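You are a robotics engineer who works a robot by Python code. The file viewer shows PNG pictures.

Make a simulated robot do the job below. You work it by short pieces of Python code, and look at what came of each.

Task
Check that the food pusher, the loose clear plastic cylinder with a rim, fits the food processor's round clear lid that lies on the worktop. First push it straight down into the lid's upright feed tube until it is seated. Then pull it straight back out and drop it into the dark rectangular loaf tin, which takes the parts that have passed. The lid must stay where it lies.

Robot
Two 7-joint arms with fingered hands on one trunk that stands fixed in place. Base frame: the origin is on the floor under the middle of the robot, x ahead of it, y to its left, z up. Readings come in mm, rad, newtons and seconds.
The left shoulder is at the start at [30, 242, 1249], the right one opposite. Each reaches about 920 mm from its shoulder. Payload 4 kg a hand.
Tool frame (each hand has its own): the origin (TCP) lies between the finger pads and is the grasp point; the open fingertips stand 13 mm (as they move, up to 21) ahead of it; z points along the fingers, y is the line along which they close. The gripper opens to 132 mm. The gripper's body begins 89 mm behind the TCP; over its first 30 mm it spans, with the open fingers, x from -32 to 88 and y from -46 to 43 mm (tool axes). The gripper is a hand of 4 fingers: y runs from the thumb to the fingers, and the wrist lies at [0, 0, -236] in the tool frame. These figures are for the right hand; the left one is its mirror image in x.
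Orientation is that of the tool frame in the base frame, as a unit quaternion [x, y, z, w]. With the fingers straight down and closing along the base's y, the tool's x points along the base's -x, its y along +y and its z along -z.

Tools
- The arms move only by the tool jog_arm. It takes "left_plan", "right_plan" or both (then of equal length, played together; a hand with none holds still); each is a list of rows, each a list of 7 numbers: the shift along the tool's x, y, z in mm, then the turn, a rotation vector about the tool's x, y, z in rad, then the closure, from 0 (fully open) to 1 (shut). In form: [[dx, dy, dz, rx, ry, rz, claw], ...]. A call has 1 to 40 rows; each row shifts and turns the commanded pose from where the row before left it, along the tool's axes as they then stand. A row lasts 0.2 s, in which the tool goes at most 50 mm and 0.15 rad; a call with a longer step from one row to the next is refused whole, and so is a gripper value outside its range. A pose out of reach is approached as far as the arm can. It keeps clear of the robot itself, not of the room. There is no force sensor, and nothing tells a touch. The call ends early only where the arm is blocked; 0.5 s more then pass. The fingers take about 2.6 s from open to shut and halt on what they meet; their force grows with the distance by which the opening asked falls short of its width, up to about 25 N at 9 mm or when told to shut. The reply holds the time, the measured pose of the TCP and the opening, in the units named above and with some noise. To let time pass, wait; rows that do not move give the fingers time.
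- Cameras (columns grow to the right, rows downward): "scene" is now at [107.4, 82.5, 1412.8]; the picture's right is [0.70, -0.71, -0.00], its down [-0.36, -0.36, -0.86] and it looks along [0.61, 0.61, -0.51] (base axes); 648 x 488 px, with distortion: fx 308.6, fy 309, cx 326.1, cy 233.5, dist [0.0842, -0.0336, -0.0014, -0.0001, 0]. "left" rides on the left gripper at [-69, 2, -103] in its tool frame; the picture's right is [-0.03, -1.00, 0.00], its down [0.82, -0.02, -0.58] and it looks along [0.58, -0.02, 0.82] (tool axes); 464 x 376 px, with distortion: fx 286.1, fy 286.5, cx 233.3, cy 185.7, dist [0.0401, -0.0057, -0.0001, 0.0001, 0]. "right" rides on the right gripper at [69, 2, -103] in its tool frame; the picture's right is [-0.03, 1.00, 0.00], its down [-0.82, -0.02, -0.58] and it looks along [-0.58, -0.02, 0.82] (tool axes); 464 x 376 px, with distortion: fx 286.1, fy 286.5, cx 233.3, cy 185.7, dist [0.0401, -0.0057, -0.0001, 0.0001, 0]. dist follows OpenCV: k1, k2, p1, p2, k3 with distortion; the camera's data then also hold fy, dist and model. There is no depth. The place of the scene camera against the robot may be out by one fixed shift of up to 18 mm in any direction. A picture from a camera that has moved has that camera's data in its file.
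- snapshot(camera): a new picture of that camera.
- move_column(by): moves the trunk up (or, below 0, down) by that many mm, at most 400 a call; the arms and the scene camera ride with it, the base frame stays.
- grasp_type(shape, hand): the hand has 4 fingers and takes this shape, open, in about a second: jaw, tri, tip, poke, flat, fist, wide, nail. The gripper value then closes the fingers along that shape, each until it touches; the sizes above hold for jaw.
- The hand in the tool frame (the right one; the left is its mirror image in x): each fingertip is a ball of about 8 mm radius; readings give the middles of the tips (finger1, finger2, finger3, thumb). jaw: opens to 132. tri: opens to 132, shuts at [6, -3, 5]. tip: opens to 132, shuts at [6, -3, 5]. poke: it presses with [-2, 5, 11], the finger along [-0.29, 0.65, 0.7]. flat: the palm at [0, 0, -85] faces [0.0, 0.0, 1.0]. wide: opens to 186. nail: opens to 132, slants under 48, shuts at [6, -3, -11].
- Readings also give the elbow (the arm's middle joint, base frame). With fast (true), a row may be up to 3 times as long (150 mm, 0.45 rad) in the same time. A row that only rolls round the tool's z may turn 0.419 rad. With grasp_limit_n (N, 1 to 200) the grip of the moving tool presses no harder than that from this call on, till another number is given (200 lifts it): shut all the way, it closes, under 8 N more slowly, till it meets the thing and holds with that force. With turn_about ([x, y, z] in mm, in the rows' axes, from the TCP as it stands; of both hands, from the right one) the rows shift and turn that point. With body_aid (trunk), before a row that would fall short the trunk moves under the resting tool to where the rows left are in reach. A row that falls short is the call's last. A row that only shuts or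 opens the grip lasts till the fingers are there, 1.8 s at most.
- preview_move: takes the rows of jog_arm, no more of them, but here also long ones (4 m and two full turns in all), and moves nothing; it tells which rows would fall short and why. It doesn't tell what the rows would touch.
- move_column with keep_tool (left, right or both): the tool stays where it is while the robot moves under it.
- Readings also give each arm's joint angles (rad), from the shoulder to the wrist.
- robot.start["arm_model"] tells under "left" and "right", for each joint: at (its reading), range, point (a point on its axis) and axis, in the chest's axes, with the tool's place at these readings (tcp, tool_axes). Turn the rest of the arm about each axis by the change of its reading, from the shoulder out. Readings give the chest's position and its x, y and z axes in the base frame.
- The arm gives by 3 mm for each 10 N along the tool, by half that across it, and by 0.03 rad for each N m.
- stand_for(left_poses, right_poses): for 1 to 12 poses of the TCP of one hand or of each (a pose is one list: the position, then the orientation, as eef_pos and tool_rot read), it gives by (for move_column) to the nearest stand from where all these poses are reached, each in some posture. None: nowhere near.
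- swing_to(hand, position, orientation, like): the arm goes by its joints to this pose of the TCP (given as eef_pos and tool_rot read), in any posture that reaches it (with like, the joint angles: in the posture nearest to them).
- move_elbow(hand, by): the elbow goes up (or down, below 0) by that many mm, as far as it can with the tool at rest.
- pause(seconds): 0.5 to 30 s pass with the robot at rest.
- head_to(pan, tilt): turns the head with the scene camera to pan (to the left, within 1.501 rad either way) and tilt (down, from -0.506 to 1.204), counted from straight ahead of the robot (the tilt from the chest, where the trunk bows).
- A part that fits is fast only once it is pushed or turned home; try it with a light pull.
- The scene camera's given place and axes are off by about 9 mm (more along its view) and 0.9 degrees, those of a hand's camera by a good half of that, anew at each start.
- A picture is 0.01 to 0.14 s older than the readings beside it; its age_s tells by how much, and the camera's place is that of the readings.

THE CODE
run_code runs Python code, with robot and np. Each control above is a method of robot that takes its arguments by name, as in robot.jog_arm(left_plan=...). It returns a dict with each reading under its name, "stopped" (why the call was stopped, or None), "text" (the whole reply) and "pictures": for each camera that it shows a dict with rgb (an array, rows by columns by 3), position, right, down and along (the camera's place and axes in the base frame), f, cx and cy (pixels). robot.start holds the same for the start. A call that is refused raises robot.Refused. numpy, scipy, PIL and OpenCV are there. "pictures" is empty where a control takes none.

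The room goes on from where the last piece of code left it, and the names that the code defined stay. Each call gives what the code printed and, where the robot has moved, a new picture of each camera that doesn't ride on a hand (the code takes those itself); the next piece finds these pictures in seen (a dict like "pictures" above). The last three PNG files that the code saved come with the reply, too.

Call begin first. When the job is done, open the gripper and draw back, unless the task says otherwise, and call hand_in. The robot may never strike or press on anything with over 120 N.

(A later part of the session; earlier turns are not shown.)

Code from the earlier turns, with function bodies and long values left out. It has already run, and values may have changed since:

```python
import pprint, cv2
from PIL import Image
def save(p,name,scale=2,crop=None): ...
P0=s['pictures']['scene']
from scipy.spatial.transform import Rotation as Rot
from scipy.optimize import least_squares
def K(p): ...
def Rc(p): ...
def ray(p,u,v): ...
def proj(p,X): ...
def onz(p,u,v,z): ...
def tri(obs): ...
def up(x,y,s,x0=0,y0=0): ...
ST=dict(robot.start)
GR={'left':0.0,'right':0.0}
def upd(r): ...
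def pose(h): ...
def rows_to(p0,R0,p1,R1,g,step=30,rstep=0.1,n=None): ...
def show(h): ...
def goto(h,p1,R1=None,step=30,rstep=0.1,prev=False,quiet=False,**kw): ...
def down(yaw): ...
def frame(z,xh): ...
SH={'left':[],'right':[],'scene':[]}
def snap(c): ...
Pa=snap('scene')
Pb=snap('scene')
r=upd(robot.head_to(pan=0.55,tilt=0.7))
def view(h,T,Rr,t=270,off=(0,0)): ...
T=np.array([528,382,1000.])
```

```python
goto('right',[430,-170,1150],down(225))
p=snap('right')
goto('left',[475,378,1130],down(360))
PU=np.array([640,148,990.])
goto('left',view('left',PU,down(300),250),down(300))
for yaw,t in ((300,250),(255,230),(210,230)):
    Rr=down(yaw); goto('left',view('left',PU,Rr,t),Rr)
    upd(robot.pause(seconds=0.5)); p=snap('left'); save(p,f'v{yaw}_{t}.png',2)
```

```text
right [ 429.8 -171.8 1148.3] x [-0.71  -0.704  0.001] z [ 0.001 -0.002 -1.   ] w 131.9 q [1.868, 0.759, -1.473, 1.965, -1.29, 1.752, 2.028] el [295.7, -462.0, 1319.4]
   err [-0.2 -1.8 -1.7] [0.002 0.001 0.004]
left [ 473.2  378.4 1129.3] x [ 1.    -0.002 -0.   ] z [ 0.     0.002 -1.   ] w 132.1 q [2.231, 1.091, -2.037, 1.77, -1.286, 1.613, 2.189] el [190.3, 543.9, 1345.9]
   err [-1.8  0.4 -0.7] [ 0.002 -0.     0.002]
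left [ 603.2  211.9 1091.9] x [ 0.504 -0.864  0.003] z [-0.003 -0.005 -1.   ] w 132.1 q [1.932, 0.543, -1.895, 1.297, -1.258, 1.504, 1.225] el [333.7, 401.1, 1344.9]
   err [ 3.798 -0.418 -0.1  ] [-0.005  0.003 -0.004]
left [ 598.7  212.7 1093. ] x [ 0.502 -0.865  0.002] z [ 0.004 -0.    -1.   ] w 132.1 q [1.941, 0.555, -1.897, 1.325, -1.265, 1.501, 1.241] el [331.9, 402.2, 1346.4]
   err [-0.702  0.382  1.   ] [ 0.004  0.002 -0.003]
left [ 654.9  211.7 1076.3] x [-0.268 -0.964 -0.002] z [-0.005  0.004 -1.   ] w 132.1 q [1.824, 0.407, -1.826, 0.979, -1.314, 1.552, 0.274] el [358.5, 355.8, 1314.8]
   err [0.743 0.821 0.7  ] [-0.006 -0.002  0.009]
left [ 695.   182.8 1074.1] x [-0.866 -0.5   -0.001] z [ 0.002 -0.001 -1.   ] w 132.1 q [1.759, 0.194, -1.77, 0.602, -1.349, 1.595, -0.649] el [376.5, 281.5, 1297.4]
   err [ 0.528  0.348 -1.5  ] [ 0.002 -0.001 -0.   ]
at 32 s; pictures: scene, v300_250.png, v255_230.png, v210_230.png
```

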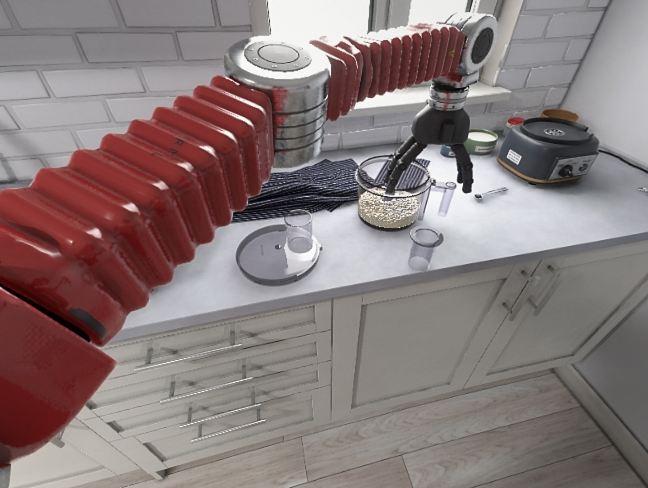

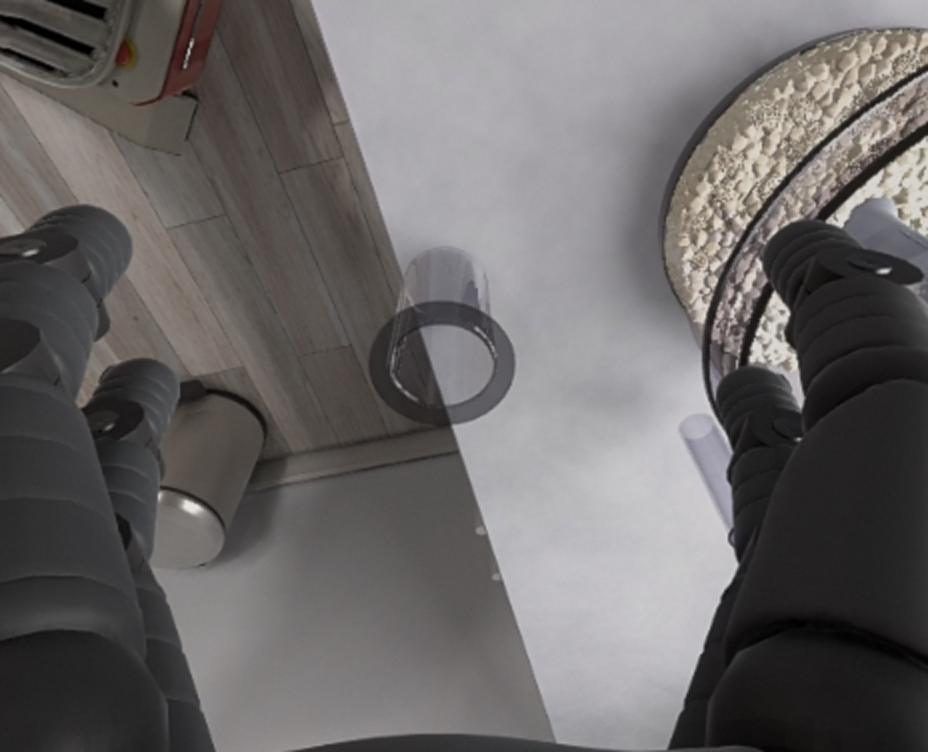

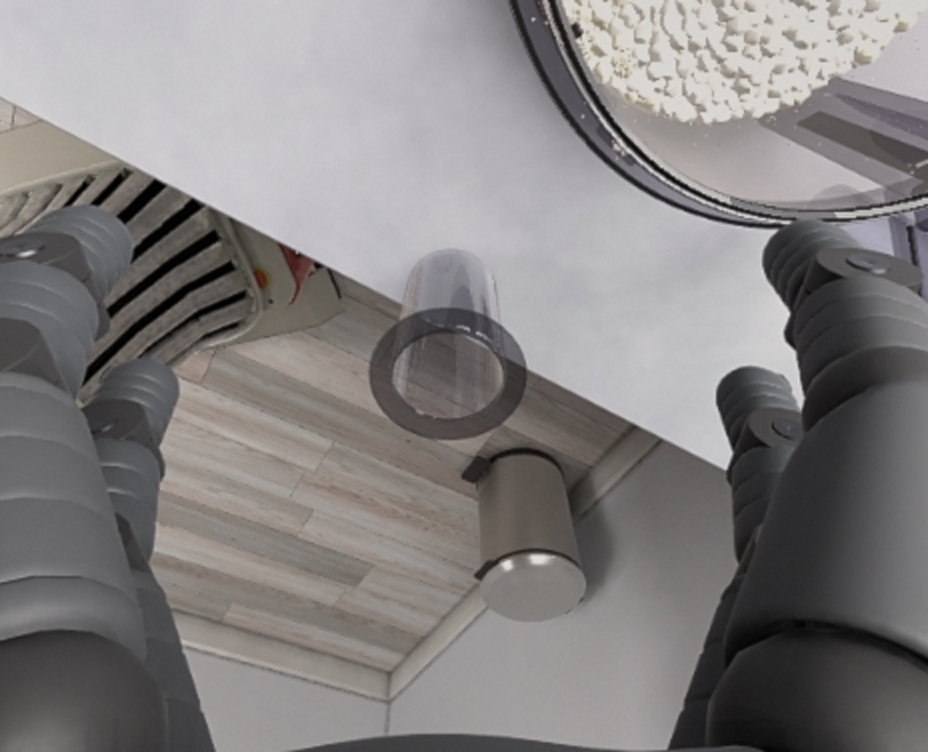

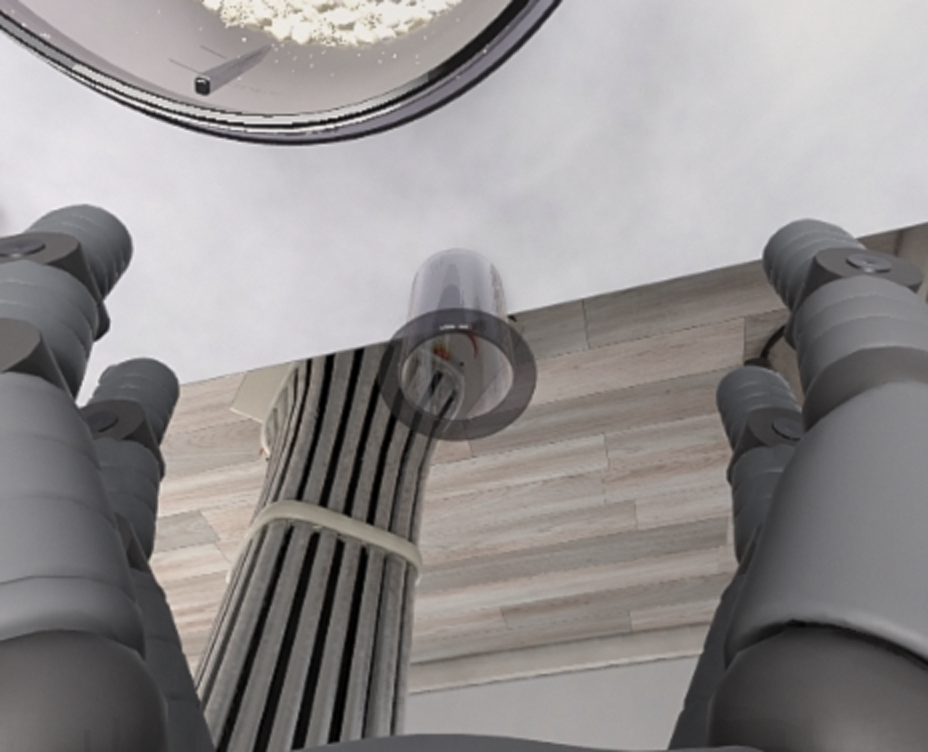

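```python
def corr(p,m,e=None):
    # m: mount correction in camera axes (t mm, r rad); e: per view error
    q=dict(p); Rm=Rc(p); U,_,Vt=np.linalg.svd(Rm); Rm=U@Vt
    mm=np.array(m,float) if e is None else np.array(m)+np.array(e)
    q['position']=np.array(p['position'])+Rm@mm[:3]
    Rn=Rm@Rot.from_rotvec(mm[3:6]).as_matrix()
    q['right'],q['down'],q['along']=Rn.T
    return q
def circ(c,r,n=72):
    a=np.linspace(0,2*np.pi,n,endpoint=False); return np.array(c)+r*np.c_[np.cos(a),np.sin(a),0*a]
V=SH['left']
feat={'knob':{0:(381,339),1:(365,267),2:(412,214),3:(473,212),4:(542,250),5:(560,221)},
 'tube':{0:(431,351),1:(454,334),2:(482,342),3:(473,369),4:(477,379),5:(480,380)},
 'push':{2:(612,620),3:(324,637),6:(442,362),7:(448,373),8:(458,374)},
 'text':{0:(341,370),1:(301,263),2:(361,162),3:(475,139),4:(595,203),5:(626,159)},
 'pedal':{2:(424,513),7:(476,469)},
 'corner':{2:(280,703),7:(388,700)},
 'cloth':{2:(770,224),3:(654,416),4:(492,485),5:(497,504)},
 'pin':{3:(599,688),4:(305,683),5:(274,748)},
}
names=list(feat)
X0=np.array([tri([(V[i],*up(*uv,2)) for i,uv in feat[n].items()])[0] for n in names])
def res(x):
    m=x[:6];X=x[6:].reshape(-1,3);r=[m[:3]/4*0.7,m[3:]/0.008*0.7]
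    for n,Xi in zip(names,X):
        for i,uv in feat[n].items(): r.append(proj(corr(V[i],m),Xi)[0]-up(*uv,2))
    return np.concatenate(r)
o=least_squares(res,np.r_[np.zeros(6),X0.ravel()],x_scale=np.r_[1,1,1,.003,.003,.003,np.ones(X0.size)],loss='soft_l1')
print(o.x[:6]); 
for n,Xi in zip(names,o.x[6:].reshape(-1,3)): print(n,Xi)
print(o.fun)
ML=o.x[:6]
for p in V: print(p['tR'].inv().apply(p['position']-p['tp']), p['tR'].inv().apply(p['along']))
```

```text
[2.581 3.328 2.36  0.014 0.008 0.008]
knob [494.8   424.131 930.526]
tube [ 530.416  388.997 1000.288]
push [633.63  146.487 985.14 ]
text [469.888 449.225 927.923]
pedal [ 438.137 -794.855   42.946]
corner [ -104.9   -1713.345   132.295]
cloth [703.704 409.457 898.95 ]
pin [ 767.254  281.488 1020.574]
[ 0.452  0.582  0.413  1.191  0.7    0.677 -0.71  -0.318 -0.538 -0.102  0.104  0.068 -0.358  0.701 -0.416 -0.409  0.149  0.021  0.875  0.345 -0.238
 -0.647 -0.028 -0.398 -0.282  0.551 -0.48  -0.754  0.706  0.619 -0.57  -0.309  0.511  0.794 -0.317  0.578 -0.278 -0.62   0.147 -0.074  0.758 -0.28
 -0.491  0.014  0.143 -0.002 -0.207  0.017 -0.493 -0.441  0.809  0.514  0.07  -0.082 -0.049  0.087 -0.074  0.204  0.049 -0.209  0.161  0.79   0.988
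  0.972  0.401 -1.107  0.119 -0.865 -0.058  0.906 -0.17  -0.198  0.401 -0.309]
[ -68.893    1.734 -101.842] [ 0.576 -0.014  0.817]
[ -67.411    1.532 -102.991] [ 0.578 -0.015  0.816]
[ -69.092    1.216 -103.113] [ 0.577 -0.014  0.816]
[ -68.815    1.579 -101.394] [ 0.578 -0.016  0.816]
[ -69.29     2.115 -102.567] [ 0.578 -0.014  0.816]
[ -70.195    2.334 -103.205] [ 0.578 -0.015  0.816]
[ -69.452    0.756 -102.775] [ 0.576 -0.015  0.817]
[ -68.235    2.815 -103.045] [ 0.576 -0.015  0.818]
[ -66.447    3.816 -104.016] [ 0.579 -0.014  0.815]
at 32 s; pictures: none, as the robot has not moved
```

```python
from scipy.ndimage import map_coordinates, gaussian_filter
def gray(p): return p['rgb'].astype(float).mean(2)
def ridge_pts(p,c,r,w=2.0,n=72,half=1.0,mode='ridge'):
    g=gaussian_filter(gray(p),0.5); out=[]
    rs=np.arange(-w,w+.01,0.1)
    for a in np.linspace(0,2*np.pi,n,endpoint=False):
        d=np.array([np.cos(a),np.sin(a),0])
        def prof(o):
            uv=proj(p,np.array(c)+np.outer(r+rs+o,d)); return map_coordinates(g,[uv[:,1],uv[:,0]],order=3,mode='nearest',prefilter=False),uv
        v,uv=prof(0)
        if mode=='ridge': s=(prof(-2*half)[0]+prof(2*half)[0])/2-(prof(-.5)[0]+v+prof(.5)[0])/3
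        elif mode=='out': s=prof(half*.6)[0]-prof(-half*.6)[0]
        elif mode=='in': s=-(prof(half*.6)[0]-prof(-half*.6)[0])
        k=np.argmax(s)
        if 0<k<len(rs)-1 and s[k]>6: out.append(uv[k])
    return np.array(out).reshape(-1,2)
def cres(p,c,r,pts):
    n=cv2.undistortPoints(pts.reshape(-1,1,2).astype(float),K(p),np.array(p['dist']))[:,0]
    d=np.c_[n,np.ones(len(n))]@Rc(p).T; X=p['position']+d*((c[2]-p['position'][2])/d[:,2])[:,None]
    return np.linalg.norm(X[:,:2]-c[:2],axis=1)-r
def overlay(p,curves,center,hw=60,s=5,pts=None):
    u,v=np.round(proj(p,center)[0]).astype(int); im=cv2.copyMakeBorder(p['rgb'],300,300,300,300,cv2.BORDER_CONSTANT)[v-hw+300:v+hw+300,u-hw+300:u+hw+300]
    im=cv2.resize(np.ascontiguousarray(im),None,fx=s,fy=s,interpolation=cv2.INTER_CUBIC)
    cols=[(255,0,0),(0,255,0),(0,120,255),(255,255,0),(255,0,255),(0,255,255)]
    for k,C in enumerate(curves):
        for a,b in proj(p,C): cv2.circle(im,(int(round((a-u+hw+.5)*s-.5)),int(round((b-v+hw+.5)*s-.5))),1,cols[k%6],-1)
    if pts is not None:
        for a,b in pts: cv2.circle(im,(int(round((a-u+hw+.5)*s-.5)),int(round((b-v+hw+.5)*s-.5))),1,(255,255,0),-1)
    return im
def grid(ims,nc=3):
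    while len(ims)%nc: ims.append(np.zeros_like(ims[0]))
    return np.vstack([np.hstack(ims[i:i+nc]) for i in range(0,len(ims),nc)])
TU=np.array([530.4,389,1000.3]);PU=np.array([633.6,146.5,985.1]);rt=28.;rp=31.;rpi=22.5
E=np.zeros((9,6));m=ML.copy();XF=o.x[6:].reshape(-1,3).copy()
nm2=[n for n in names if n not in('tube','push')];XF=np.array([XF[names.index(n)] for n in nm2])
for it in range(4):
    w=[3,2,1.5,1.2][it]
    tp={i:ridge_pts(corr(V[i],m,E[i]),TU,rt,w) for i in range(6)}
    pp={i:ridge_pts(corr(V[i],m,E[i]),PU,rp,w,mode='out') for i in (2,3,6,7,8)}
    pi_={i:ridge_pts(corr(V[i],m,E[i]),PU,rpi,w,mode='in') for i in (2,3,6,7,8)}
    def res2(x):
        m=x[:6];TU=x[6:9];PU=x[9:12];rt,rp,rpi=x[12:15];E=x[15:69].reshape(9,6);X=x[69:].reshape(-1,3)
        C=[corr(V[i],m,E[i]) for i in range(9)]
        r=[m[:3]/3.5,m[3:]/0.007,(E[:,:3]/0.7).ravel(),(E[:,3:]/0.0015).ravel()]
        for n,Xi in zip(nm2,X):
            for i,uv in feat[n].items(): r.append((proj(C[i],Xi)[0]-up(*uv,2))/0.7)
        for i in tp: r.append(cres(C[i],TU,rt,tp[i])/0.8)
        for i in pp: r.append(cres(C[i],PU,rp,pp[i])/(1.2 if i>5 else 3)); r.append(cres(C[i],PU,rpi,pi_[i])/(1.2 if i>5 else 3))
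        return np.concatenate(r)
    x0=np.r_[m,TU,PU,rt,rp,rpi,E.ravel(),XF.ravel()]
    xs=np.r_[1,1,1,.003,.003,.003,np.ones(9),np.tile([1,1,1,.003,.003,.003],9),np.ones(XF.size)]
    o2=least_squares(res2,x0,x_scale=xs,loss='soft_l1',max_nfev=20);x=o2.x
    m=x[:6];TU=x[6:9];PU=x[9:12];rt,rp,rpi=x[12:15];E=x[15:69].reshape(9,6);XF=x[69:].reshape(-1,3)
    print(m,TU,PU,rt,rp,rpi,o2.cost)
print(np.sqrt(np.diag(np.linalg.inv(o2.jac.T@o2.jac)))[:15]);print(E);print(XF)
ML=m.copy()
Image.fromarray(grid([overlay(corr(V[i],m,E[i]),[circ(TU,rt,36),circ(TU-[0,0,70],rt,36)],TU-[0,0,25],60,4) for i in range(6)])).save('a.png')
Image.fromarray(grid([overlay(corr(V[i],m,E[i]),[circ(PU,rp,36),circ(PU,rpi,36),circ(PU-[0,0,80],24,36)],PU-[0,0,25],60,4) for i in (2,3,6,7,8)])).save('b.png')
```

```text
[1.445 2.192 1.639 0.004 0.013 0.01 ] [ 530.244  389.008 1005.976] [633.558 146.603 989.848] 27.925144135844135 31.971594336929172 21.881867670405537 136.39816107755308
[1.12  2.19  1.694 0.005 0.013 0.011] [ 530.078  389.047 1005.741] [633.352 146.486 989.687] 27.9922754820246 32.35786293163927 21.73611154087998 114.59106006633637
[0.814 2.208 1.726 0.005 0.014 0.011] [ 529.949  389.034 1005.712] [633.292 146.542 989.8  ] 28.02130239074512 32.360676390213655 21.706722023174216 100.22771493086914
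[0.698 2.171 1.691 0.005 0.014 0.011] [ 529.895  389.022 1005.612] [633.27  146.663 989.905] 28.04829992959345 32.332960159082035 21.668087659947293 85.80080345303057
[0.717 2.581 3.471 0.003 0.003 0.003 0.454 0.488 4.602 0.603 0.826 4.53  0.205 0.226 0.166]
[[ 0.777  0.54  -0.079 -0.     0.     0.   ]
 [-0.273 -0.189 -0.271  0.    -0.001 -0.   ]
 [-0.223 -0.297  0.109 -0.001 -0.     0.001]
 [-0.247  0.39  -0.165 -0.     0.    -0.   ]
 [-0.64  -0.042  0.222  0.    -0.    -0.   ]
 [ 0.72   0.847  0.18  -0.     0.     0.   ]
 [-0.081 -0.298 -0.007  0.     0.     0.   ]
 [-0.142 -0.642 -0.155  0.001 -0.     0.   ]
 [ 0.482  0.011  0.23   0.     0.    -0.   ]]
[[  495.225   423.999   934.348]
 [  470.567   448.694   931.413]
 [  446.453  -786.225    69.713]
 [  -94.359 -1706.612   154.671]
 [  701.226   409.804   906.114]
 [  767.351   281.427  1023.746]]
at 32 s; pictures: a.png, b.png
```

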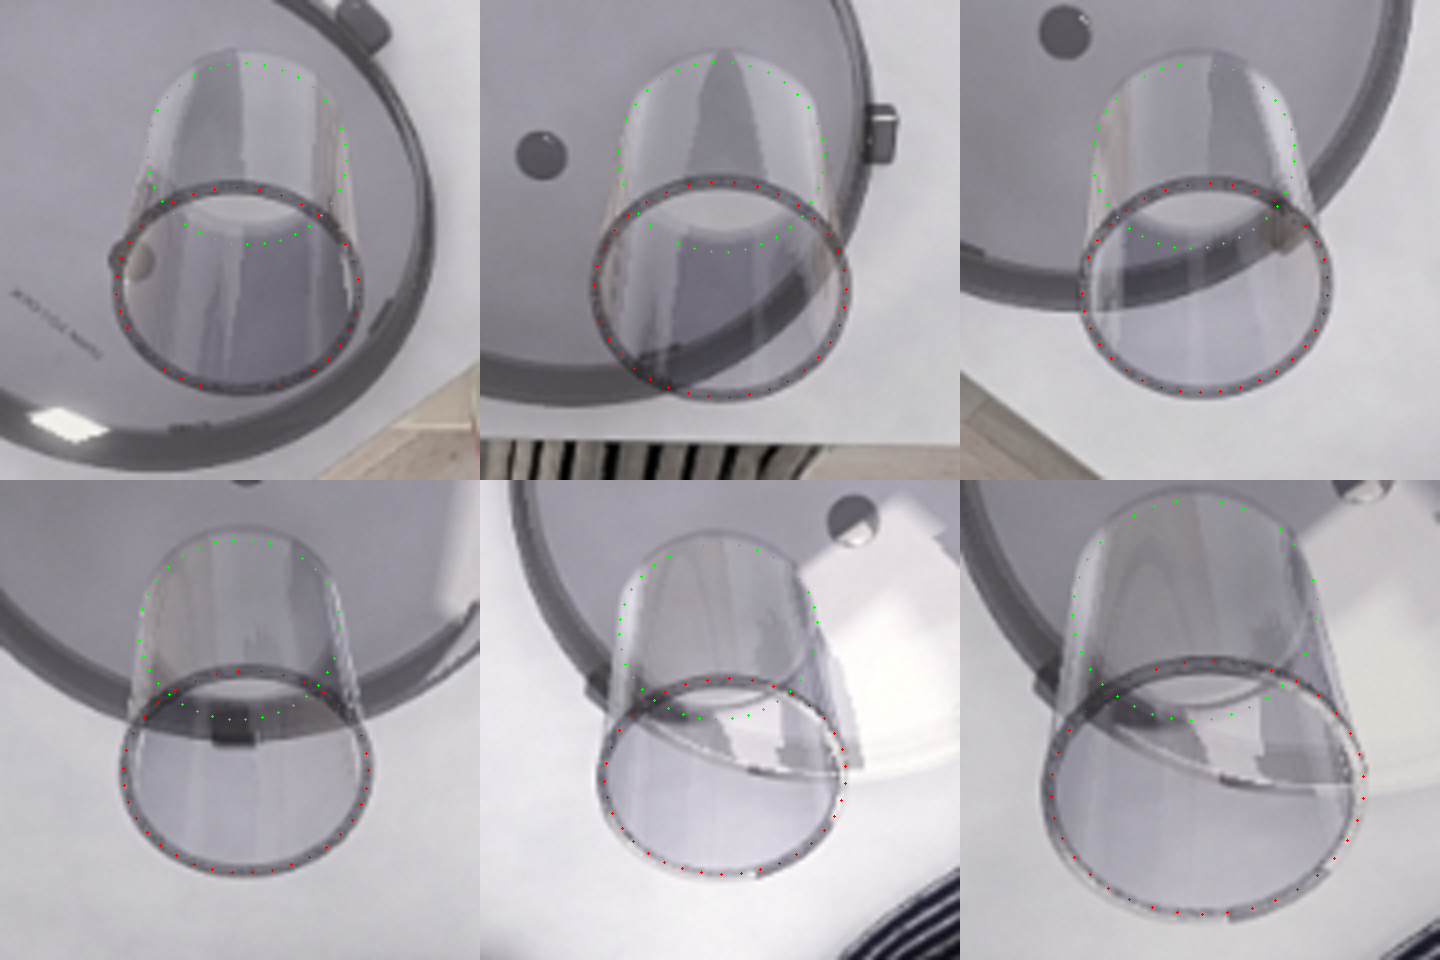

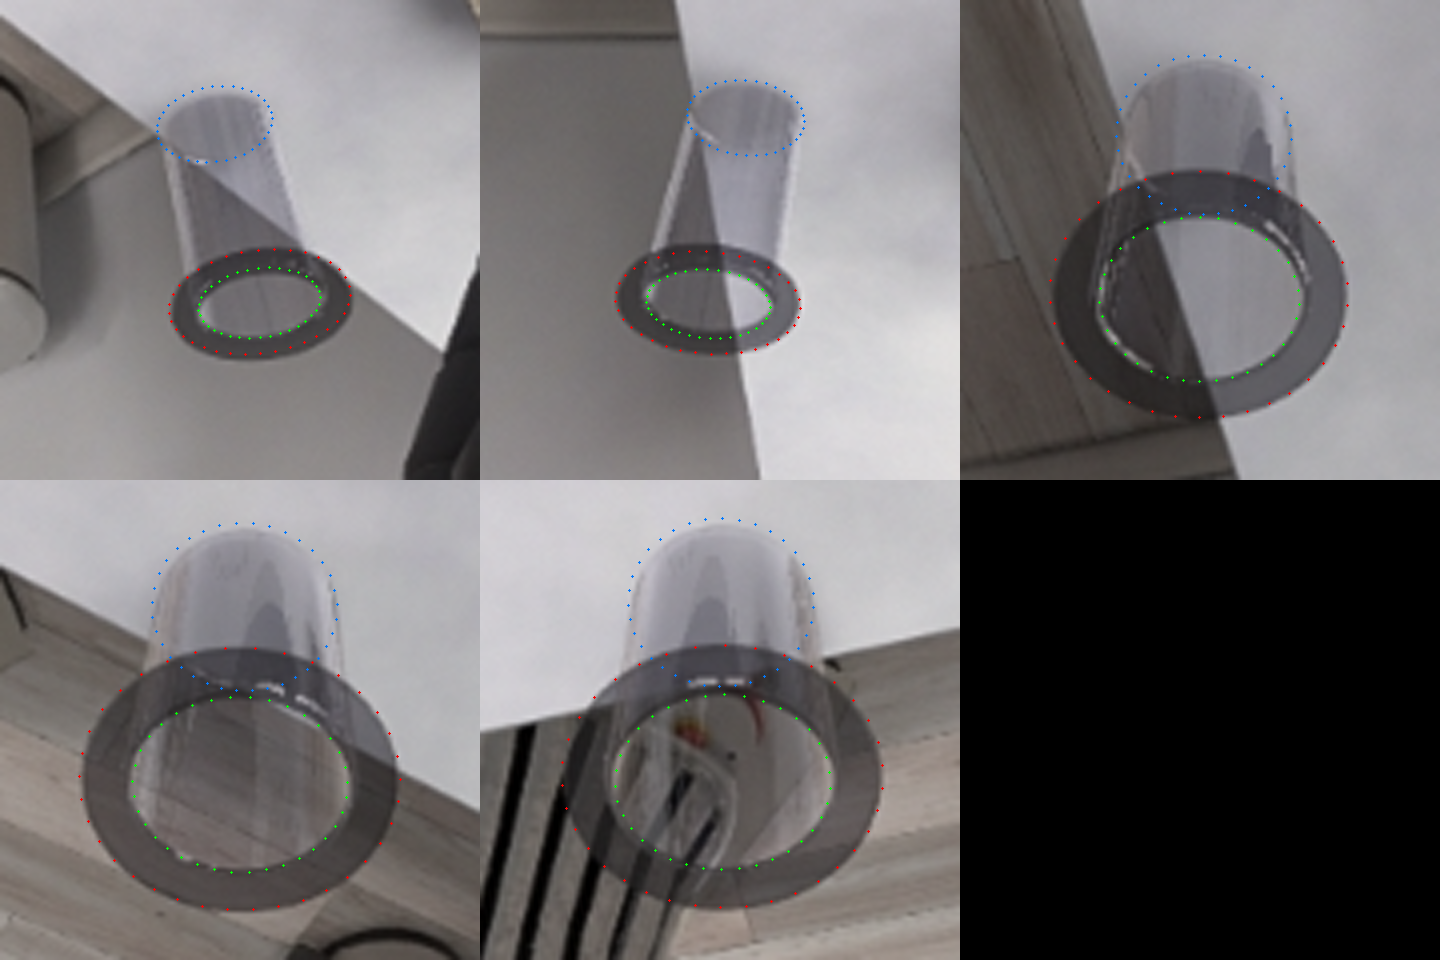

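```python
def meas(n=4):
    acc={'left':[],'right':[]}
    for k in range(n):
        upd(robot.pause(seconds=0.5))
        for h in acc: acc[h].append(pose(h))
    for h in acc:
        ST[h+'_eef_pos']=np.mean([a[0] for a in acc[h]],0); ST[h+'_tool_rot']=Rot.concatenate([a[1] for a in acc[h]]).mean().as_quat()
    return acc
def snapn(c,n=4):
    ps=[robot.snapshot(camera=c)['pictures'][c] for k in range(n)]
    p=dict(ps[0])
    for k in('position','right','down','along'): p[k]=np.mean([q[k] for q in ps],0)
    p['rgb']=np.mean([q['rgb'] for q in ps],0).round().astype(np.uint8)
    p['sd']=np.std([q['position'] for q in ps],0)
    if c!='scene': p['tp'],p['tR']=pose(c)
    SH[c].append(p); return p
goto('left',[640,200,1110],down(270))
k=0
for Tg,yaw,ty,t in ((PU,300,-33,230),(PU,300,22,260),(TU,320,22,260),(TU,320,-33,230)):
    Rr=down(yaw)*Rot.from_rotvec([0,np.radians(ty),0]); pt=view('left',Tg,Rr,t); print(pt)
    if Tg is TU and ty>0: goto('left',pose('left')[0]+[0,0,30],quiet=True)
    goto('left',pt,Rr); meas(); p=snapn('left'); print(p['sd']); k+=1
Image.fromarray(grid([p['rgb'] for p in SH['left'][-4:]],2)).resize((1392,1128),Image.BICUBIC).save('a.png')
```

```text
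left [ 638.   198.7 1111.2] x [ 0.    -1.    -0.003] z [ 0.     0.003 -1.   ] w 132.1 q [1.899, 0.424, -1.834, 1.066, -1.276, 1.58, 0.607] el [350.8, 359.1, 1338.0]
   err [-2.  -1.3  1.2] [-0.    -0.003 -0.   ]
[ 627.324  151.762 1096.77 ]
left [ 626.9  156.1 1097.5] x [ 0.395 -0.767 -0.506] z [-0.243  0.443 -0.863] w 132.1 q [1.737, -0.209, -2.077, 0.175, -1.395, 1.997, 0.756] el [366.8, 144.4, 1276.9]
   err [-0.424  4.338  0.73 ] [0.012 0.046 0.041]
[0. 0. 0.]
[ 571.936  246.497 1061.438]
left [ 569.5  248.1 1060.4] x [ 0.465 -0.804  0.371] z [ 0.187 -0.321 -0.929] w 132.1 q [1.855, 0.941, -1.833, 1.669, -1.297, 1.14, 1.196] el [257.8, 508.3, 1301.0]
   err [-2.436  1.603 -1.038] [ 0.001 -0.004 -0.   ]
[0. 0. 0.]
[ 438.115  461.858 1077.145]
left [ 440.2  463.9 1078.4] x [ 0.706 -0.599  0.378] z [ 0.289 -0.244 -0.926] w 132.1 q [1.92, 1.588, -1.744, 1.913, -1.388, 1.34, 1.187] el [55.1, 597.5, 1252.0]
   err [2.085 2.042 1.255] [-0.001  0.004  0.005]
[0. 0. 0.]
[ 522.563  391.78  1112.477]
left [ 522.7  391.3 1111.7] x [ 0.646 -0.536 -0.543] z [-0.421  0.343 -0.84 ] w 132.1 q [1.984, 0.623, -2.096, 1.192, -1.311, 1.979, 1.319] el [316.8, 424.8, 1346.2]
   err [ 0.137 -0.48  -0.777] [-0.007  0.002 -0.004]
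[0. 0. 0.]
at 55 s; pictures: scene, a.png
```

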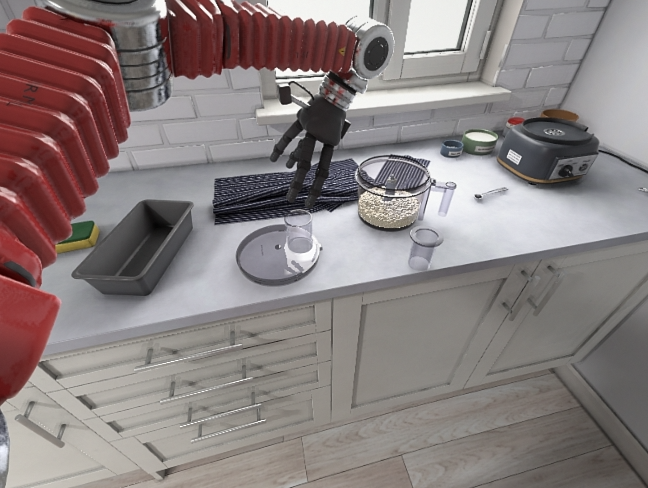

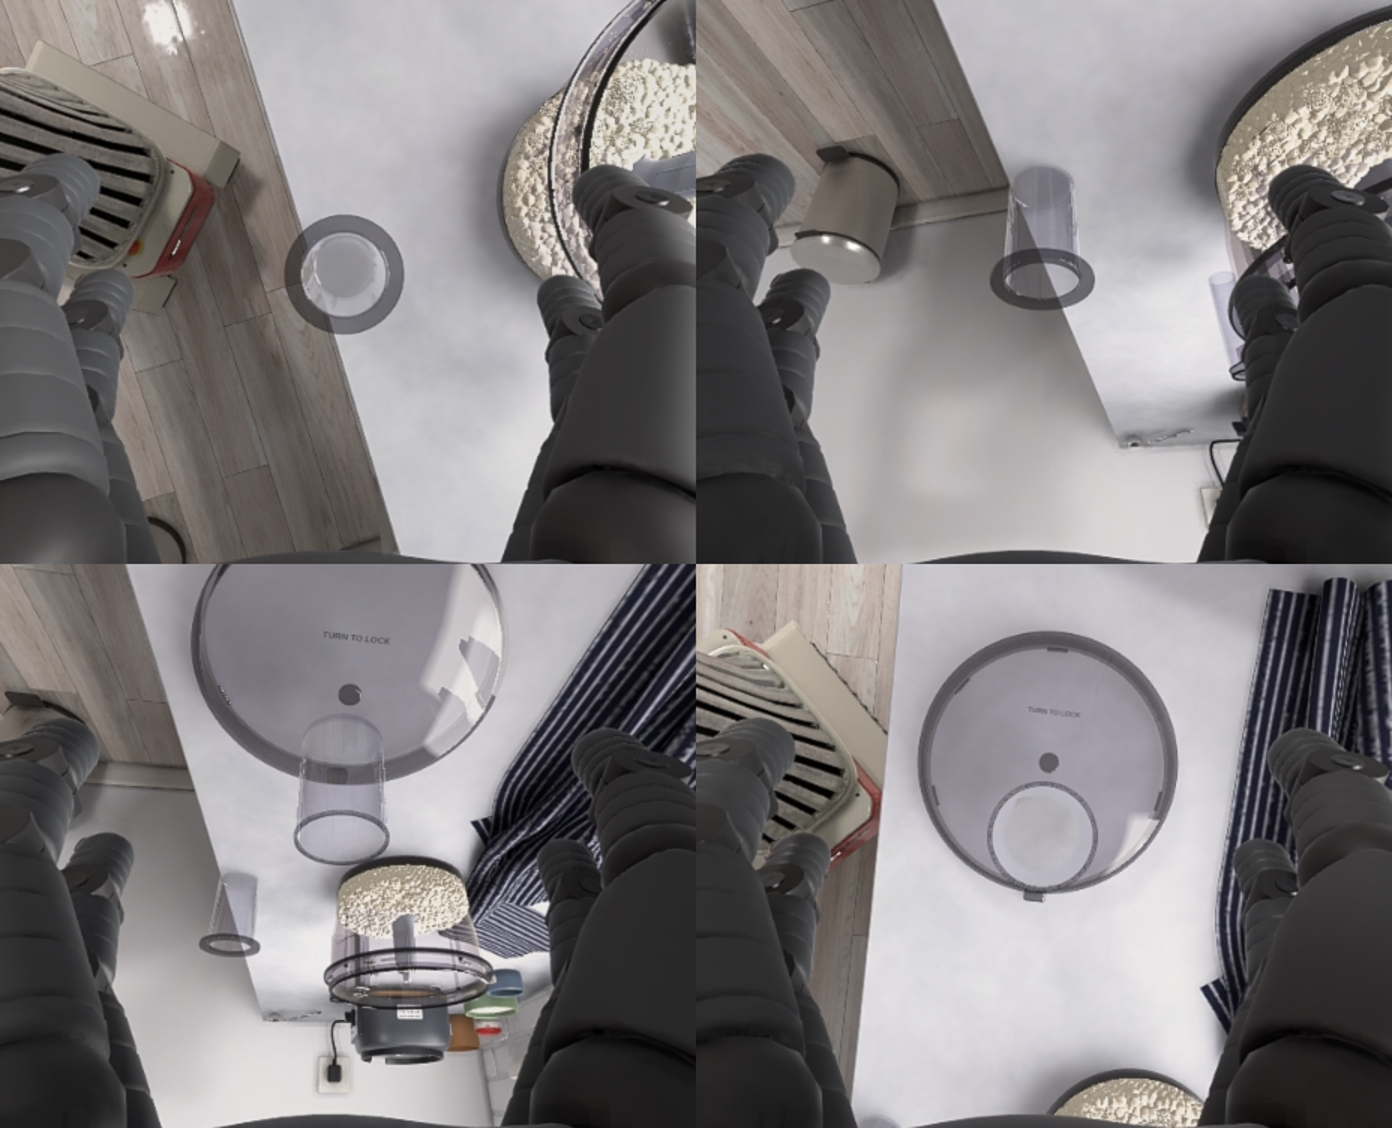

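```python
V=SH['left'];N=len(V)
mt=np.array([p['tR'].inv().apply(p['position']-p['tp']) for p in V]);print(mt.mean(0),mt.std(0))
mR=Rot.concatenate([p['tR'].inv()*Rot.from_matrix(Rc(p)) for p in V]).mean();print(mR.as_matrix().T)
MT={'left':np.array([-69,2,-103.])};MR={'left':mR}
def fromtool(p,h):
    q=dict(p);q['position']=p['tp']+p['tR'].apply(MT[h]);q['right'],q['down'],q['along']=(p['tR']*MR[h]).as_matrix().T;return q
W=[]
for i,p in enumerate(V):
    q=fromtool(p,'left');wt=0.5 if i<9 else 0.2
    for k in('position','right','down','along'): q[k]=(1-wt)*q[k]+wt*p[k]
    W.append(q)
def g2(x,y,j): return ((x-696*(j%2))*4/3,(y-564*(j//2))*4/3)
feat['knob'][11]=g2(350,694,2);feat['knob'][12]=g2(1048.5,762.5,3)
feat['text'][11]=g2(356.5,638,2);feat['text'][12]=g2(1054,712,3)
feat['pedal'][10]=g2(832,154,1);feat['cloth'][11]=g2(470,820,2);feat['cloth'][12]=g2(1200,987,3)
E=np.vstack([E,np.zeros((N-len(E),6))])
for it in range(4):
    w=[4,2,1.5,1.2][it]
    tp={i:ridge_pts(corr(W[i],m,E[i]),TU,rt,w) for i in (0,1,2,3,4,5,11,12)}
    pp={i:ridge_pts(corr(W[i],m,E[i]),PU,rp,w,mode='out') for i in (6,7,8,9,10)}
    pi_={i:ridge_pts(corr(W[i],m,E[i]),PU,rpi,w,mode='in') for i in (6,7,8,9,10)}
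    def res2(x):
        m=x[:6];TU=x[6:9];PU=x[9:12];rt,rp,rpi=x[12:15];E=x[15:15+6*N].reshape(N,6);X=x[15+6*N:].reshape(-1,3)
        C=[corr(W[i],m,E[i]) for i in range(N)]
        r=[m[:3]/3.5,m[3:]/0.007,(E[:,:3]/0.6).ravel(),(E[:,3:]/0.0012).ravel()]
        for n,Xi in zip(nm2,X):
            for i,uv in feat[n].items(): r.append((proj(C[i],Xi)[0]-up(*uv,2))/(0.5 if n in('knob','text') else 1.5))
        for i in tp: r.append(cres(C[i],TU,rt,tp[i])/0.8)
        for i in pp: r.append(cres(C[i],PU,rp,pp[i])/(1.2 if i!=10 else 3)); r.append(cres(C[i],PU,rpi,pi_[i])/(1.2 if i!=10 else 3))
        return np.concatenate(r)
    x0=np.r_[m,TU,PU,rt,rp,rpi,E.ravel(),XF.ravel()]
    xs=np.r_[1,1,1,.003,.003,.003,np.ones(9),np.tile([1,1,1,.003,.003,.003],N),np.ones(XF.size)]
    o2=least_squares(res2,x0,x_scale=xs,loss='soft_l1',max_nfev=20);x=o2.x
    m=x[:6];TU=x[6:9];PU=x[9:12];rt,rp,rpi=x[12:15];E=x[15:15+6*N].reshape(N,6);XF=x[15+6*N:].reshape(-1,3)
    print(m,TU,PU,rt,rp,rpi,o2.cost)
print(np.sqrt(np.diag(np.linalg.inv(o2.jac.T@o2.jac)))[:15]);print(E[:,:3]);print(XF)
ML=m.copy()
C=[corr(W[i],m,E[i]) for i in range(N)]
Image.fromarray(grid([overlay(C[i],[circ(TU,rt-1.3,24),circ(TU,rt+1.3,24),circ(TU-[0,0,77],rt+1.3,36)],TU-[0,0,25],55,6) for i in (11,12)]+[overlay(C[i],[circ(PU,rp,36),circ(PU,rpi,36),circ(PU-[0,0,80],24,36)],PU-[0,0,25],55,6) for i in (9,10)],2)).save('a.png')
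```

```text
[ -68.746    2.223 -102.759] [1.14  0.836 0.623]
[[-0.025 -1.    -0.   ]
 [ 0.816 -0.021 -0.578]
 [ 0.577 -0.015  0.816]]
[ 2.228  3.758 28.714  0.009  0.009  0.007] [ 529.714  388.43  1007.549] [634.185 145.568 990.153] 24.86104498981264 28.692548361649415 19.433035705576568 209.87766204345291
[ 2.422  3.9   12.416  0.006  0.009  0.01 ] [ 530.082  388.921 1008.177] [634.276 145.361 991.236] 26.590254612651897 30.763418158426894 20.88170194186358 144.8862312648811
[2.353 3.858 6.564 0.005 0.01  0.01 ] [ 530.175  389.094 1008.429] [634.269 145.365 991.817] 27.227027917318935 31.472531140581353 21.409470992623685 121.62190168196821
[2.343 3.982 3.946 0.006 0.01  0.01 ] [ 530.203  389.189 1008.493] [634.253 145.371 992.093] 27.511993944841922 31.79026523527836 21.721272058803763 100.45821433736832
[0.956 0.937 3.637 0.003 0.004 0.005 0.351 0.339 0.95  0.465 0.566 0.999 0.391 0.494 0.344]
[[ 0.083 -0.101  0.189]
 [-0.404  0.015 -0.021]
 [ 0.11  -0.384  0.342]
 [ 0.136  0.16   0.057]
 [-0.891  0.123  0.176]
 [ 0.222  0.709 -0.741]
 [ 0.144 -0.05   0.061]
 [-0.051 -0.349 -0.098]
 [ 0.52   0.722  0.019]
 [-0.205 -0.213  0.078]
 [ 0.291  0.037  0.051]
 [ 0.035 -0.173 -0.256]
 [-0.245 -0.028 -0.014]]
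[[  495.928   423.618   937.874]
 [  471.742   447.889   935.642]
 [  439.548  -800.339    56.385]
 [ -103.951 -1721.066   147.8  ]
 [  697.649   409.216   909.928]
 [  762.986   283.376  1026.481]]
at 55 s; pictures: a.png
```

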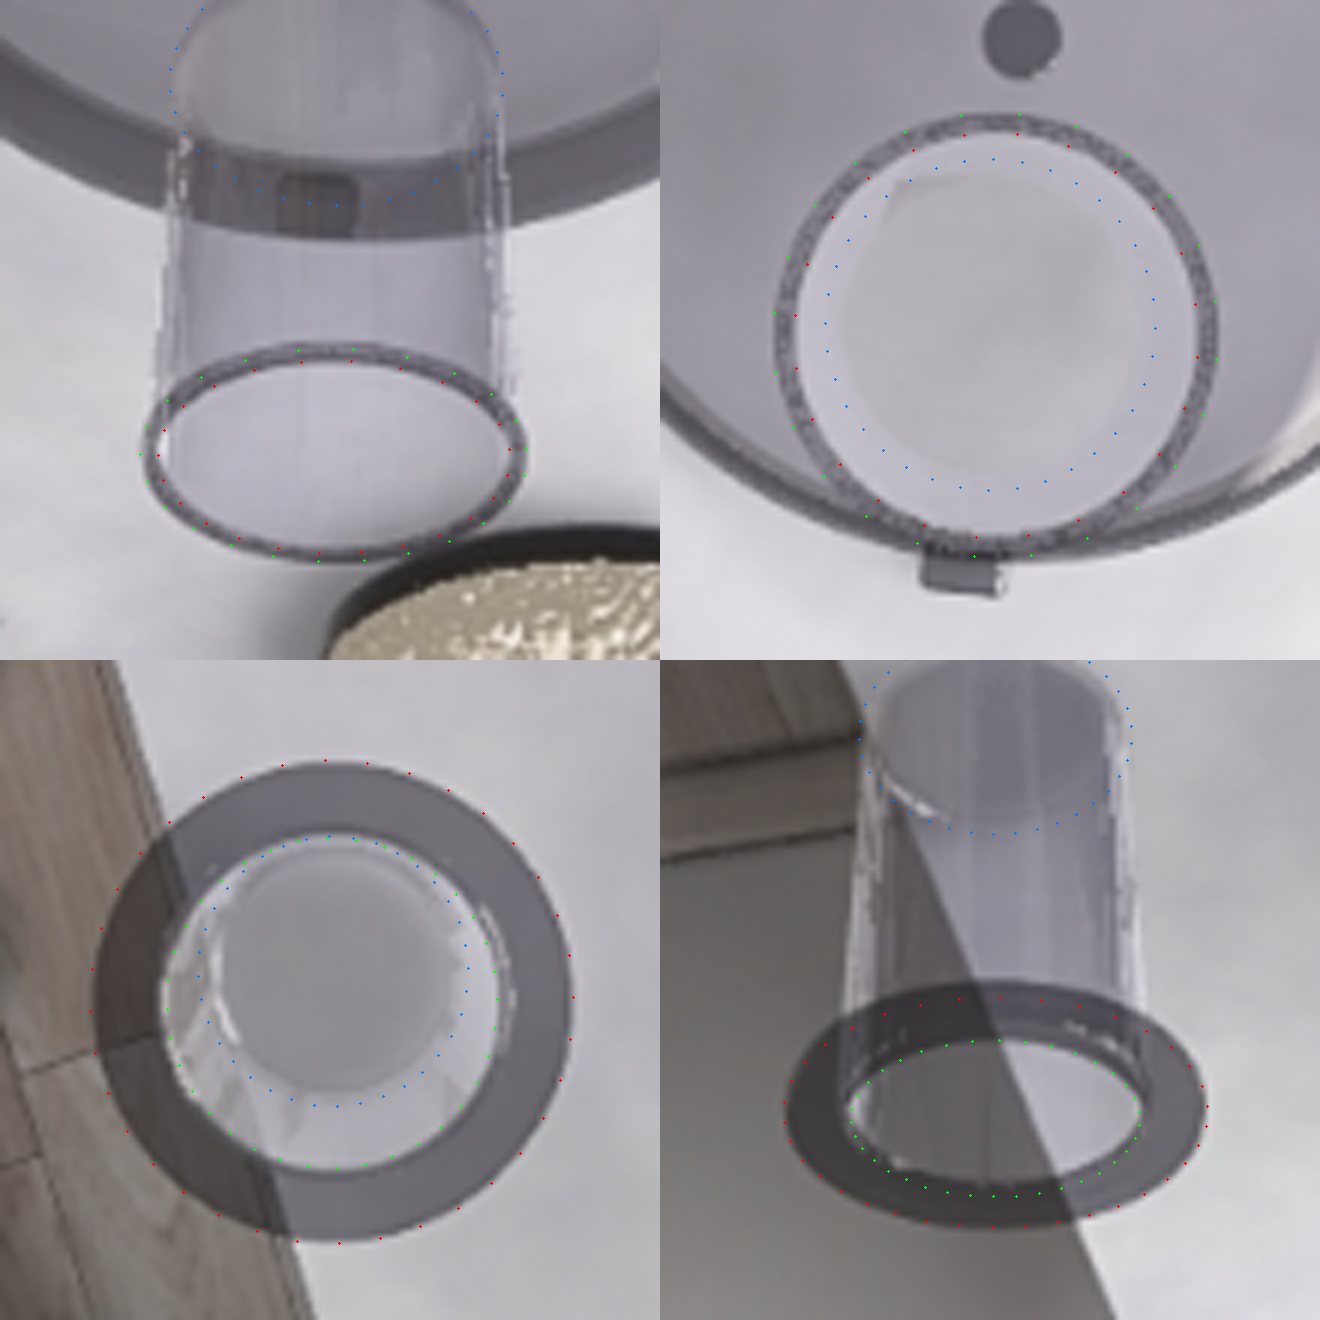

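```python
def cpx(p,c,r,pts): return cres(p,c,r,pts)*p['f']/np.linalg.norm(c-p['position'])
def nearside(p,c,pts):
    X=np.array([onz(p,u,v,c[2]) for u,v in pts]); d=(p['position']-c)[:2]; return ((X[:,:2]-c[:2])@d)>0
th=4.
for it in range(5):
    w=[2,1.5,1.5,1.2,1.2][it]
    tp={i:ridge_pts(corr(W[i],m,E[i]),TU,rt,w) for i in (0,1,2,3,4,5,11,12)}
    ed=[]
    for i in (6,7,8,9,10):
        c=corr(W[i],m,E[i])
        for lower in (0,1):
            cc=PU-[0,0,th*lower]
            a=ridge_pts(c,cc,rp,w,mode='out'); ed.append((i,lower,0,a[nearside(c,cc,a)==bool(lower)]))
            a=ridge_pts(c,cc,rpi,w,mode='in'); ed.append((i,lower,1,a[nearside(c,cc,a)!=bool(lower)]))
    ed=[e for e in ed if len(e[3])]
    def res2(x):
        m=x[:6];TU=x[6:9];PU=x[9:12];rt,rp,rpi,th=x[12:16];E=x[16:16+6*N].reshape(N,6);X=x[16+6*N:].reshape(-1,3)
        C=[corr(W[i],m,E[i]) for i in range(N)]
        r=[m[:3]/3.5,m[3:]/0.007,(E[:,:3]/0.6).ravel(),(E[:,3:]/0.0012).ravel()]
        for n,Xi in zip(nm2,X):
            for i,uv in feat[n].items(): r.append((proj(C[i],Xi)[0]-up(*uv,2))/(0.5 if n in('knob','text') else 1.5))
        for i in tp: r.append(cpx(C[i],TU,rt,tp[i])/0.8)
        for i,lo,inn,a in ed: r.append(cpx(C[i],PU-[0,0,th*lo],rpi if inn else rp,a)/(1.6 if inn else 0.8))
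        return np.concatenate(r)
    x0=np.r_[m,TU,PU,rt,rp,rpi,th,E.ravel(),XF.ravel()]
    xs=np.r_[1,1,1,.003,.003,.003,np.ones(10),np.tile([1,1,1,.003,.003,.003],N),np.ones(XF.size)]
    o2=least_squares(res2,x0,x_scale=xs,loss='soft_l1',max_nfev=20);x=o2.x
    m=x[:6];TU=x[6:9];PU=x[9:12];rt,rp,rpi,th=x[12:16];E=x[16:16+6*N].reshape(N,6);XF=x[16+6*N:].reshape(-1,3)
    print(m,TU,PU,np.array([rt,rp,rpi,th]),o2.cost)
print(np.sqrt(np.diag(np.linalg.inv(o2.jac.T@o2.jac)))[:16]);print(XF)
ML=m.copy()
C=[corr(W[i],m,E[i]) for i in range(N)]
Image.fromarray(grid([overlay(C[i],[circ(TU,rt-1.3,24),circ(TU,rt+1.3,24),circ(TU-[0,0,75],rt,36)],TU-[0,0,35],55,6) for i in (11,12)]+[overlay(C[i],[circ(PU,rp,36),circ(PU,rpi,36),circ(PU-[0,0,82],22,36),circ(PU-[0,0,th],rp,36)],PU-[0,0,35],55,6) for i in (9,10)],2)).save('a.png')
# fingertip check in the left camera
q=C[12];tips=np.array(ST['left_fingertips'])
im=cv2.resize(q['rgb'],None,fx=2,fy=2,interpolation=cv2.INTER_CUBIC)
for t in tips:
    X=q['tp']+q['tR'].apply(t);u,v=proj(q,X)[0];rr=8*286/((X-q['position'])@q['along'])
    cv2.circle(im,(int(2*u+.5),int(2*v+.5)),int(2*rr),(255,0,0),1)
Image.fromarray(im).save('b.png')
```

```text
[ 2.646  3.85  -1.265  0.005  0.009  0.011] [ 530.326  389.256 1008.52 ] [634.141 145.167 992.892] [28.085 32.018 22.698  3.624] 125.85924536651046
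[ 2.513  3.748 -1.452  0.004  0.009  0.011] [ 530.291  389.274 1008.494] [634.069 145.151 992.801] [28.113 32.075 22.749  3.556] 122.044662243525
[ 2.466  3.739 -1.396  0.004  0.009  0.011] [ 530.276  389.273 1008.48 ] [634.062 145.152 992.782] [28.112 32.071 22.755  3.545] 121.72114316188164
[ 2.382  3.755 -1.127  0.005  0.01   0.01 ] [ 530.225  389.287 1008.466] [634.033 145.157 992.765] [28.083 32.027 22.711  3.564] 100.59894474324145
[ 2.419  3.809 -1.053  0.005  0.009  0.01 ] [ 530.214  389.294 1008.438] [634.033 145.166 992.728] [28.074 32.017 22.692  3.55 ] 98.56586062182133
[0.931 0.841 2.54  0.002 0.004 0.004 0.335 0.336 0.931 0.44  0.563 0.979 0.279 0.345 0.258 0.204]
[[  495.274   424.404   936.489]
 [  470.614   449.173   934.176]
 [  436.717  -807.857    50.769]
 [ -108.579 -1728.369   148.82 ]
 [  701.074   409.563   908.034]
 [  767.27    281.305  1027.213]]
at 55 s; pictures: a.png, b.png
```

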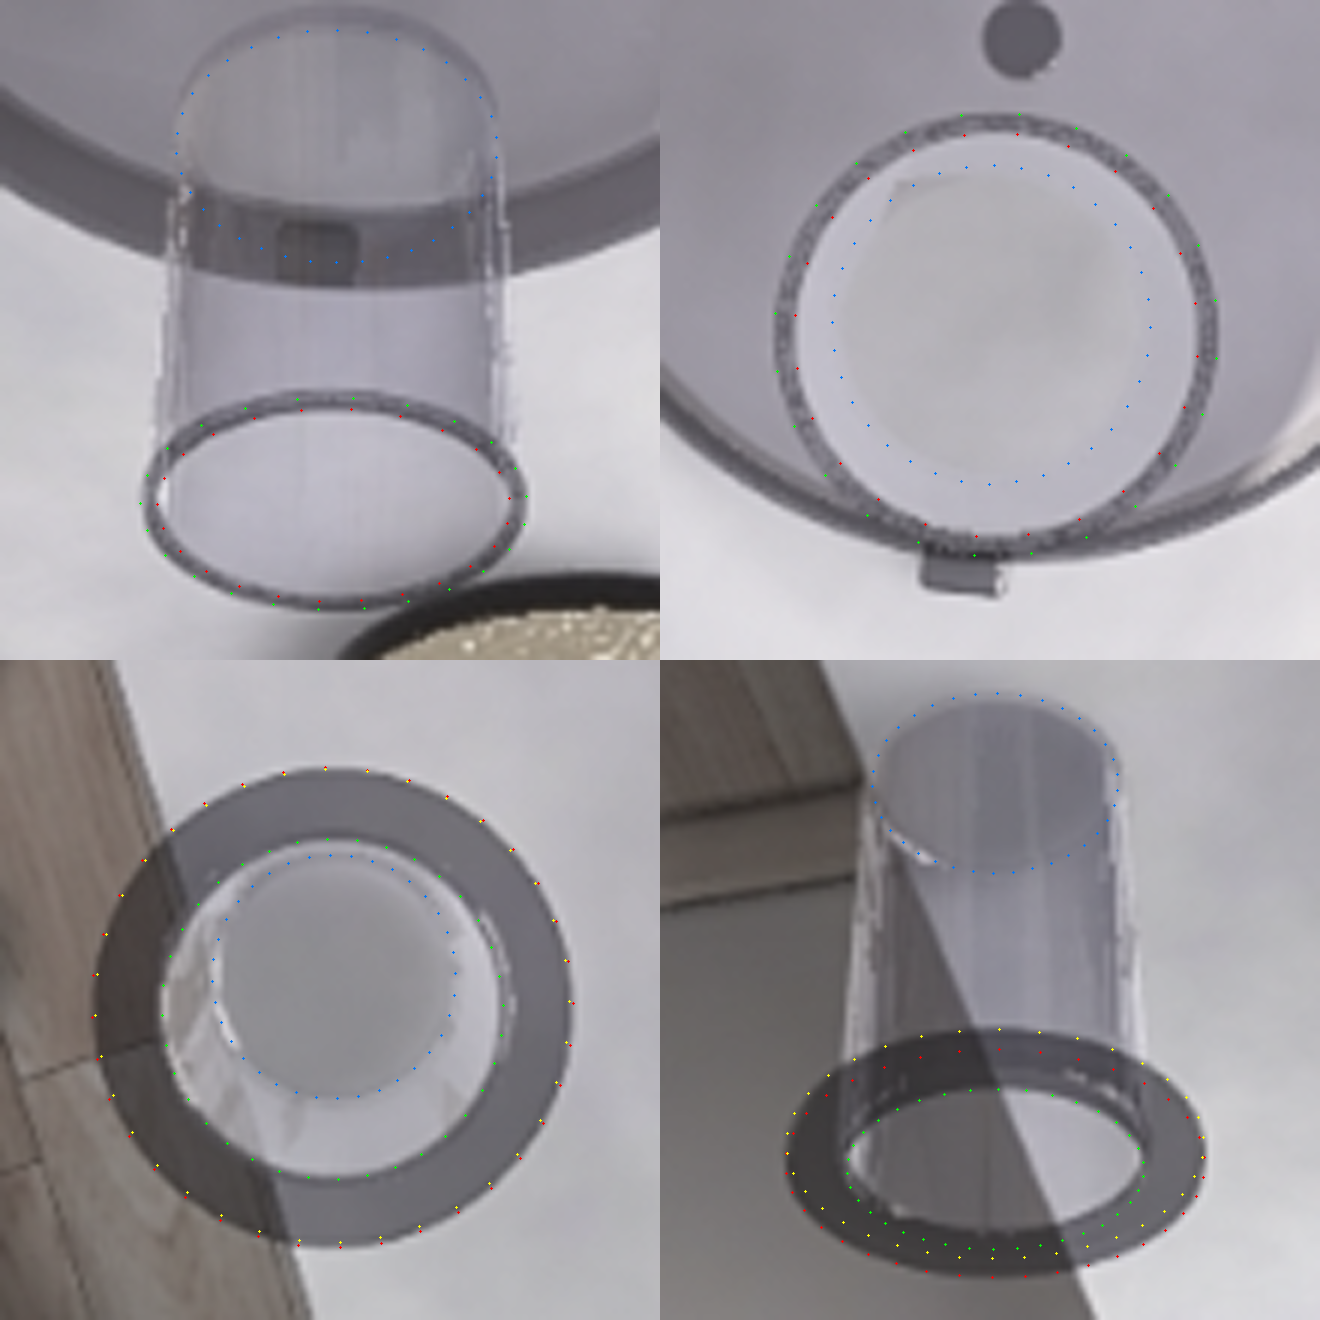

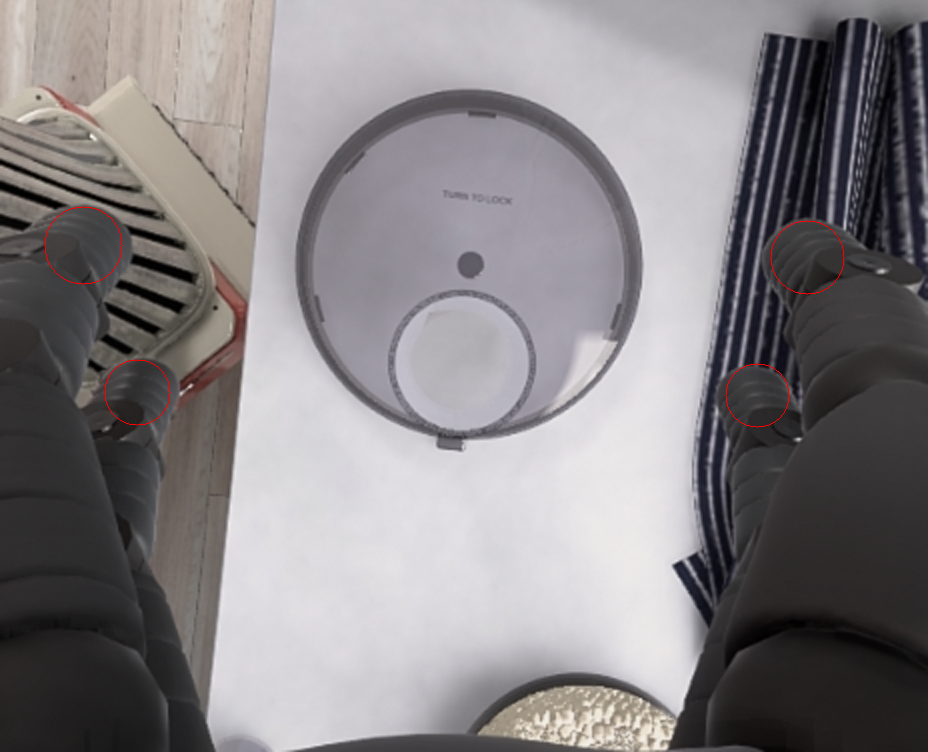

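```python
goto('left',[580,280,1120],down(260),quiet=True)
goto('left',[PU[0],PU[1],1060],down(225))
def grip(h,g,n=1,**kw):
    GR[h]=g; r=upd(robot.jog_arm(**{h+'_plan':[[0,0,0,0,0,0,g]]*n},**kw)); print(h,'w',ST[h+'_width'],ST[h+'_fingertips']); return r
grip('left',0.36)
def rview(heading,pitch): return down(heading+180)*Rot.from_rotvec([0,-np.radians(pitch),0])
Rr=rview(50,38);print(Rr.apply([0,0,1]),Rr.apply([-.58,0,.82]))
pt=view('right',PU,Rr,300);print(pt)
goto('right',pt,Rr,prev=True)
```

```text
left [ 634.3  148.3 1062.9] x [-0.704 -0.711 -0.003] z [ 0.001  0.003 -1.   ] w 132.1 q [1.803, 0.356, -1.784, 1.091, -1.346, 1.531, -0.072] el [365.9, 339.0, 1307.3]
   err [0.267 3.134 2.9  ] [-0.001 -0.003 -0.005]
left w 82.3 [[-17.5, 48.5, 6.7], [18.6, 48.4, 5.7], [17.6, -48.8, 5.4], [-17.4, -49.9, 6.0]]
[ 0.396  0.472 -0.788] [ 0.618  0.737 -0.289]
[ 521.193   16.911 1040.769]
every row is in reach
right fingertips at the last pose, as now bent (base frame): [[456.0, 59.0, 1028.0], [474.0, 80.0, 1050.0], [587.0, -15.0, 1050.0], [569.0, -37.0, 1028.0]]
at 61 s; pictures: scene
```

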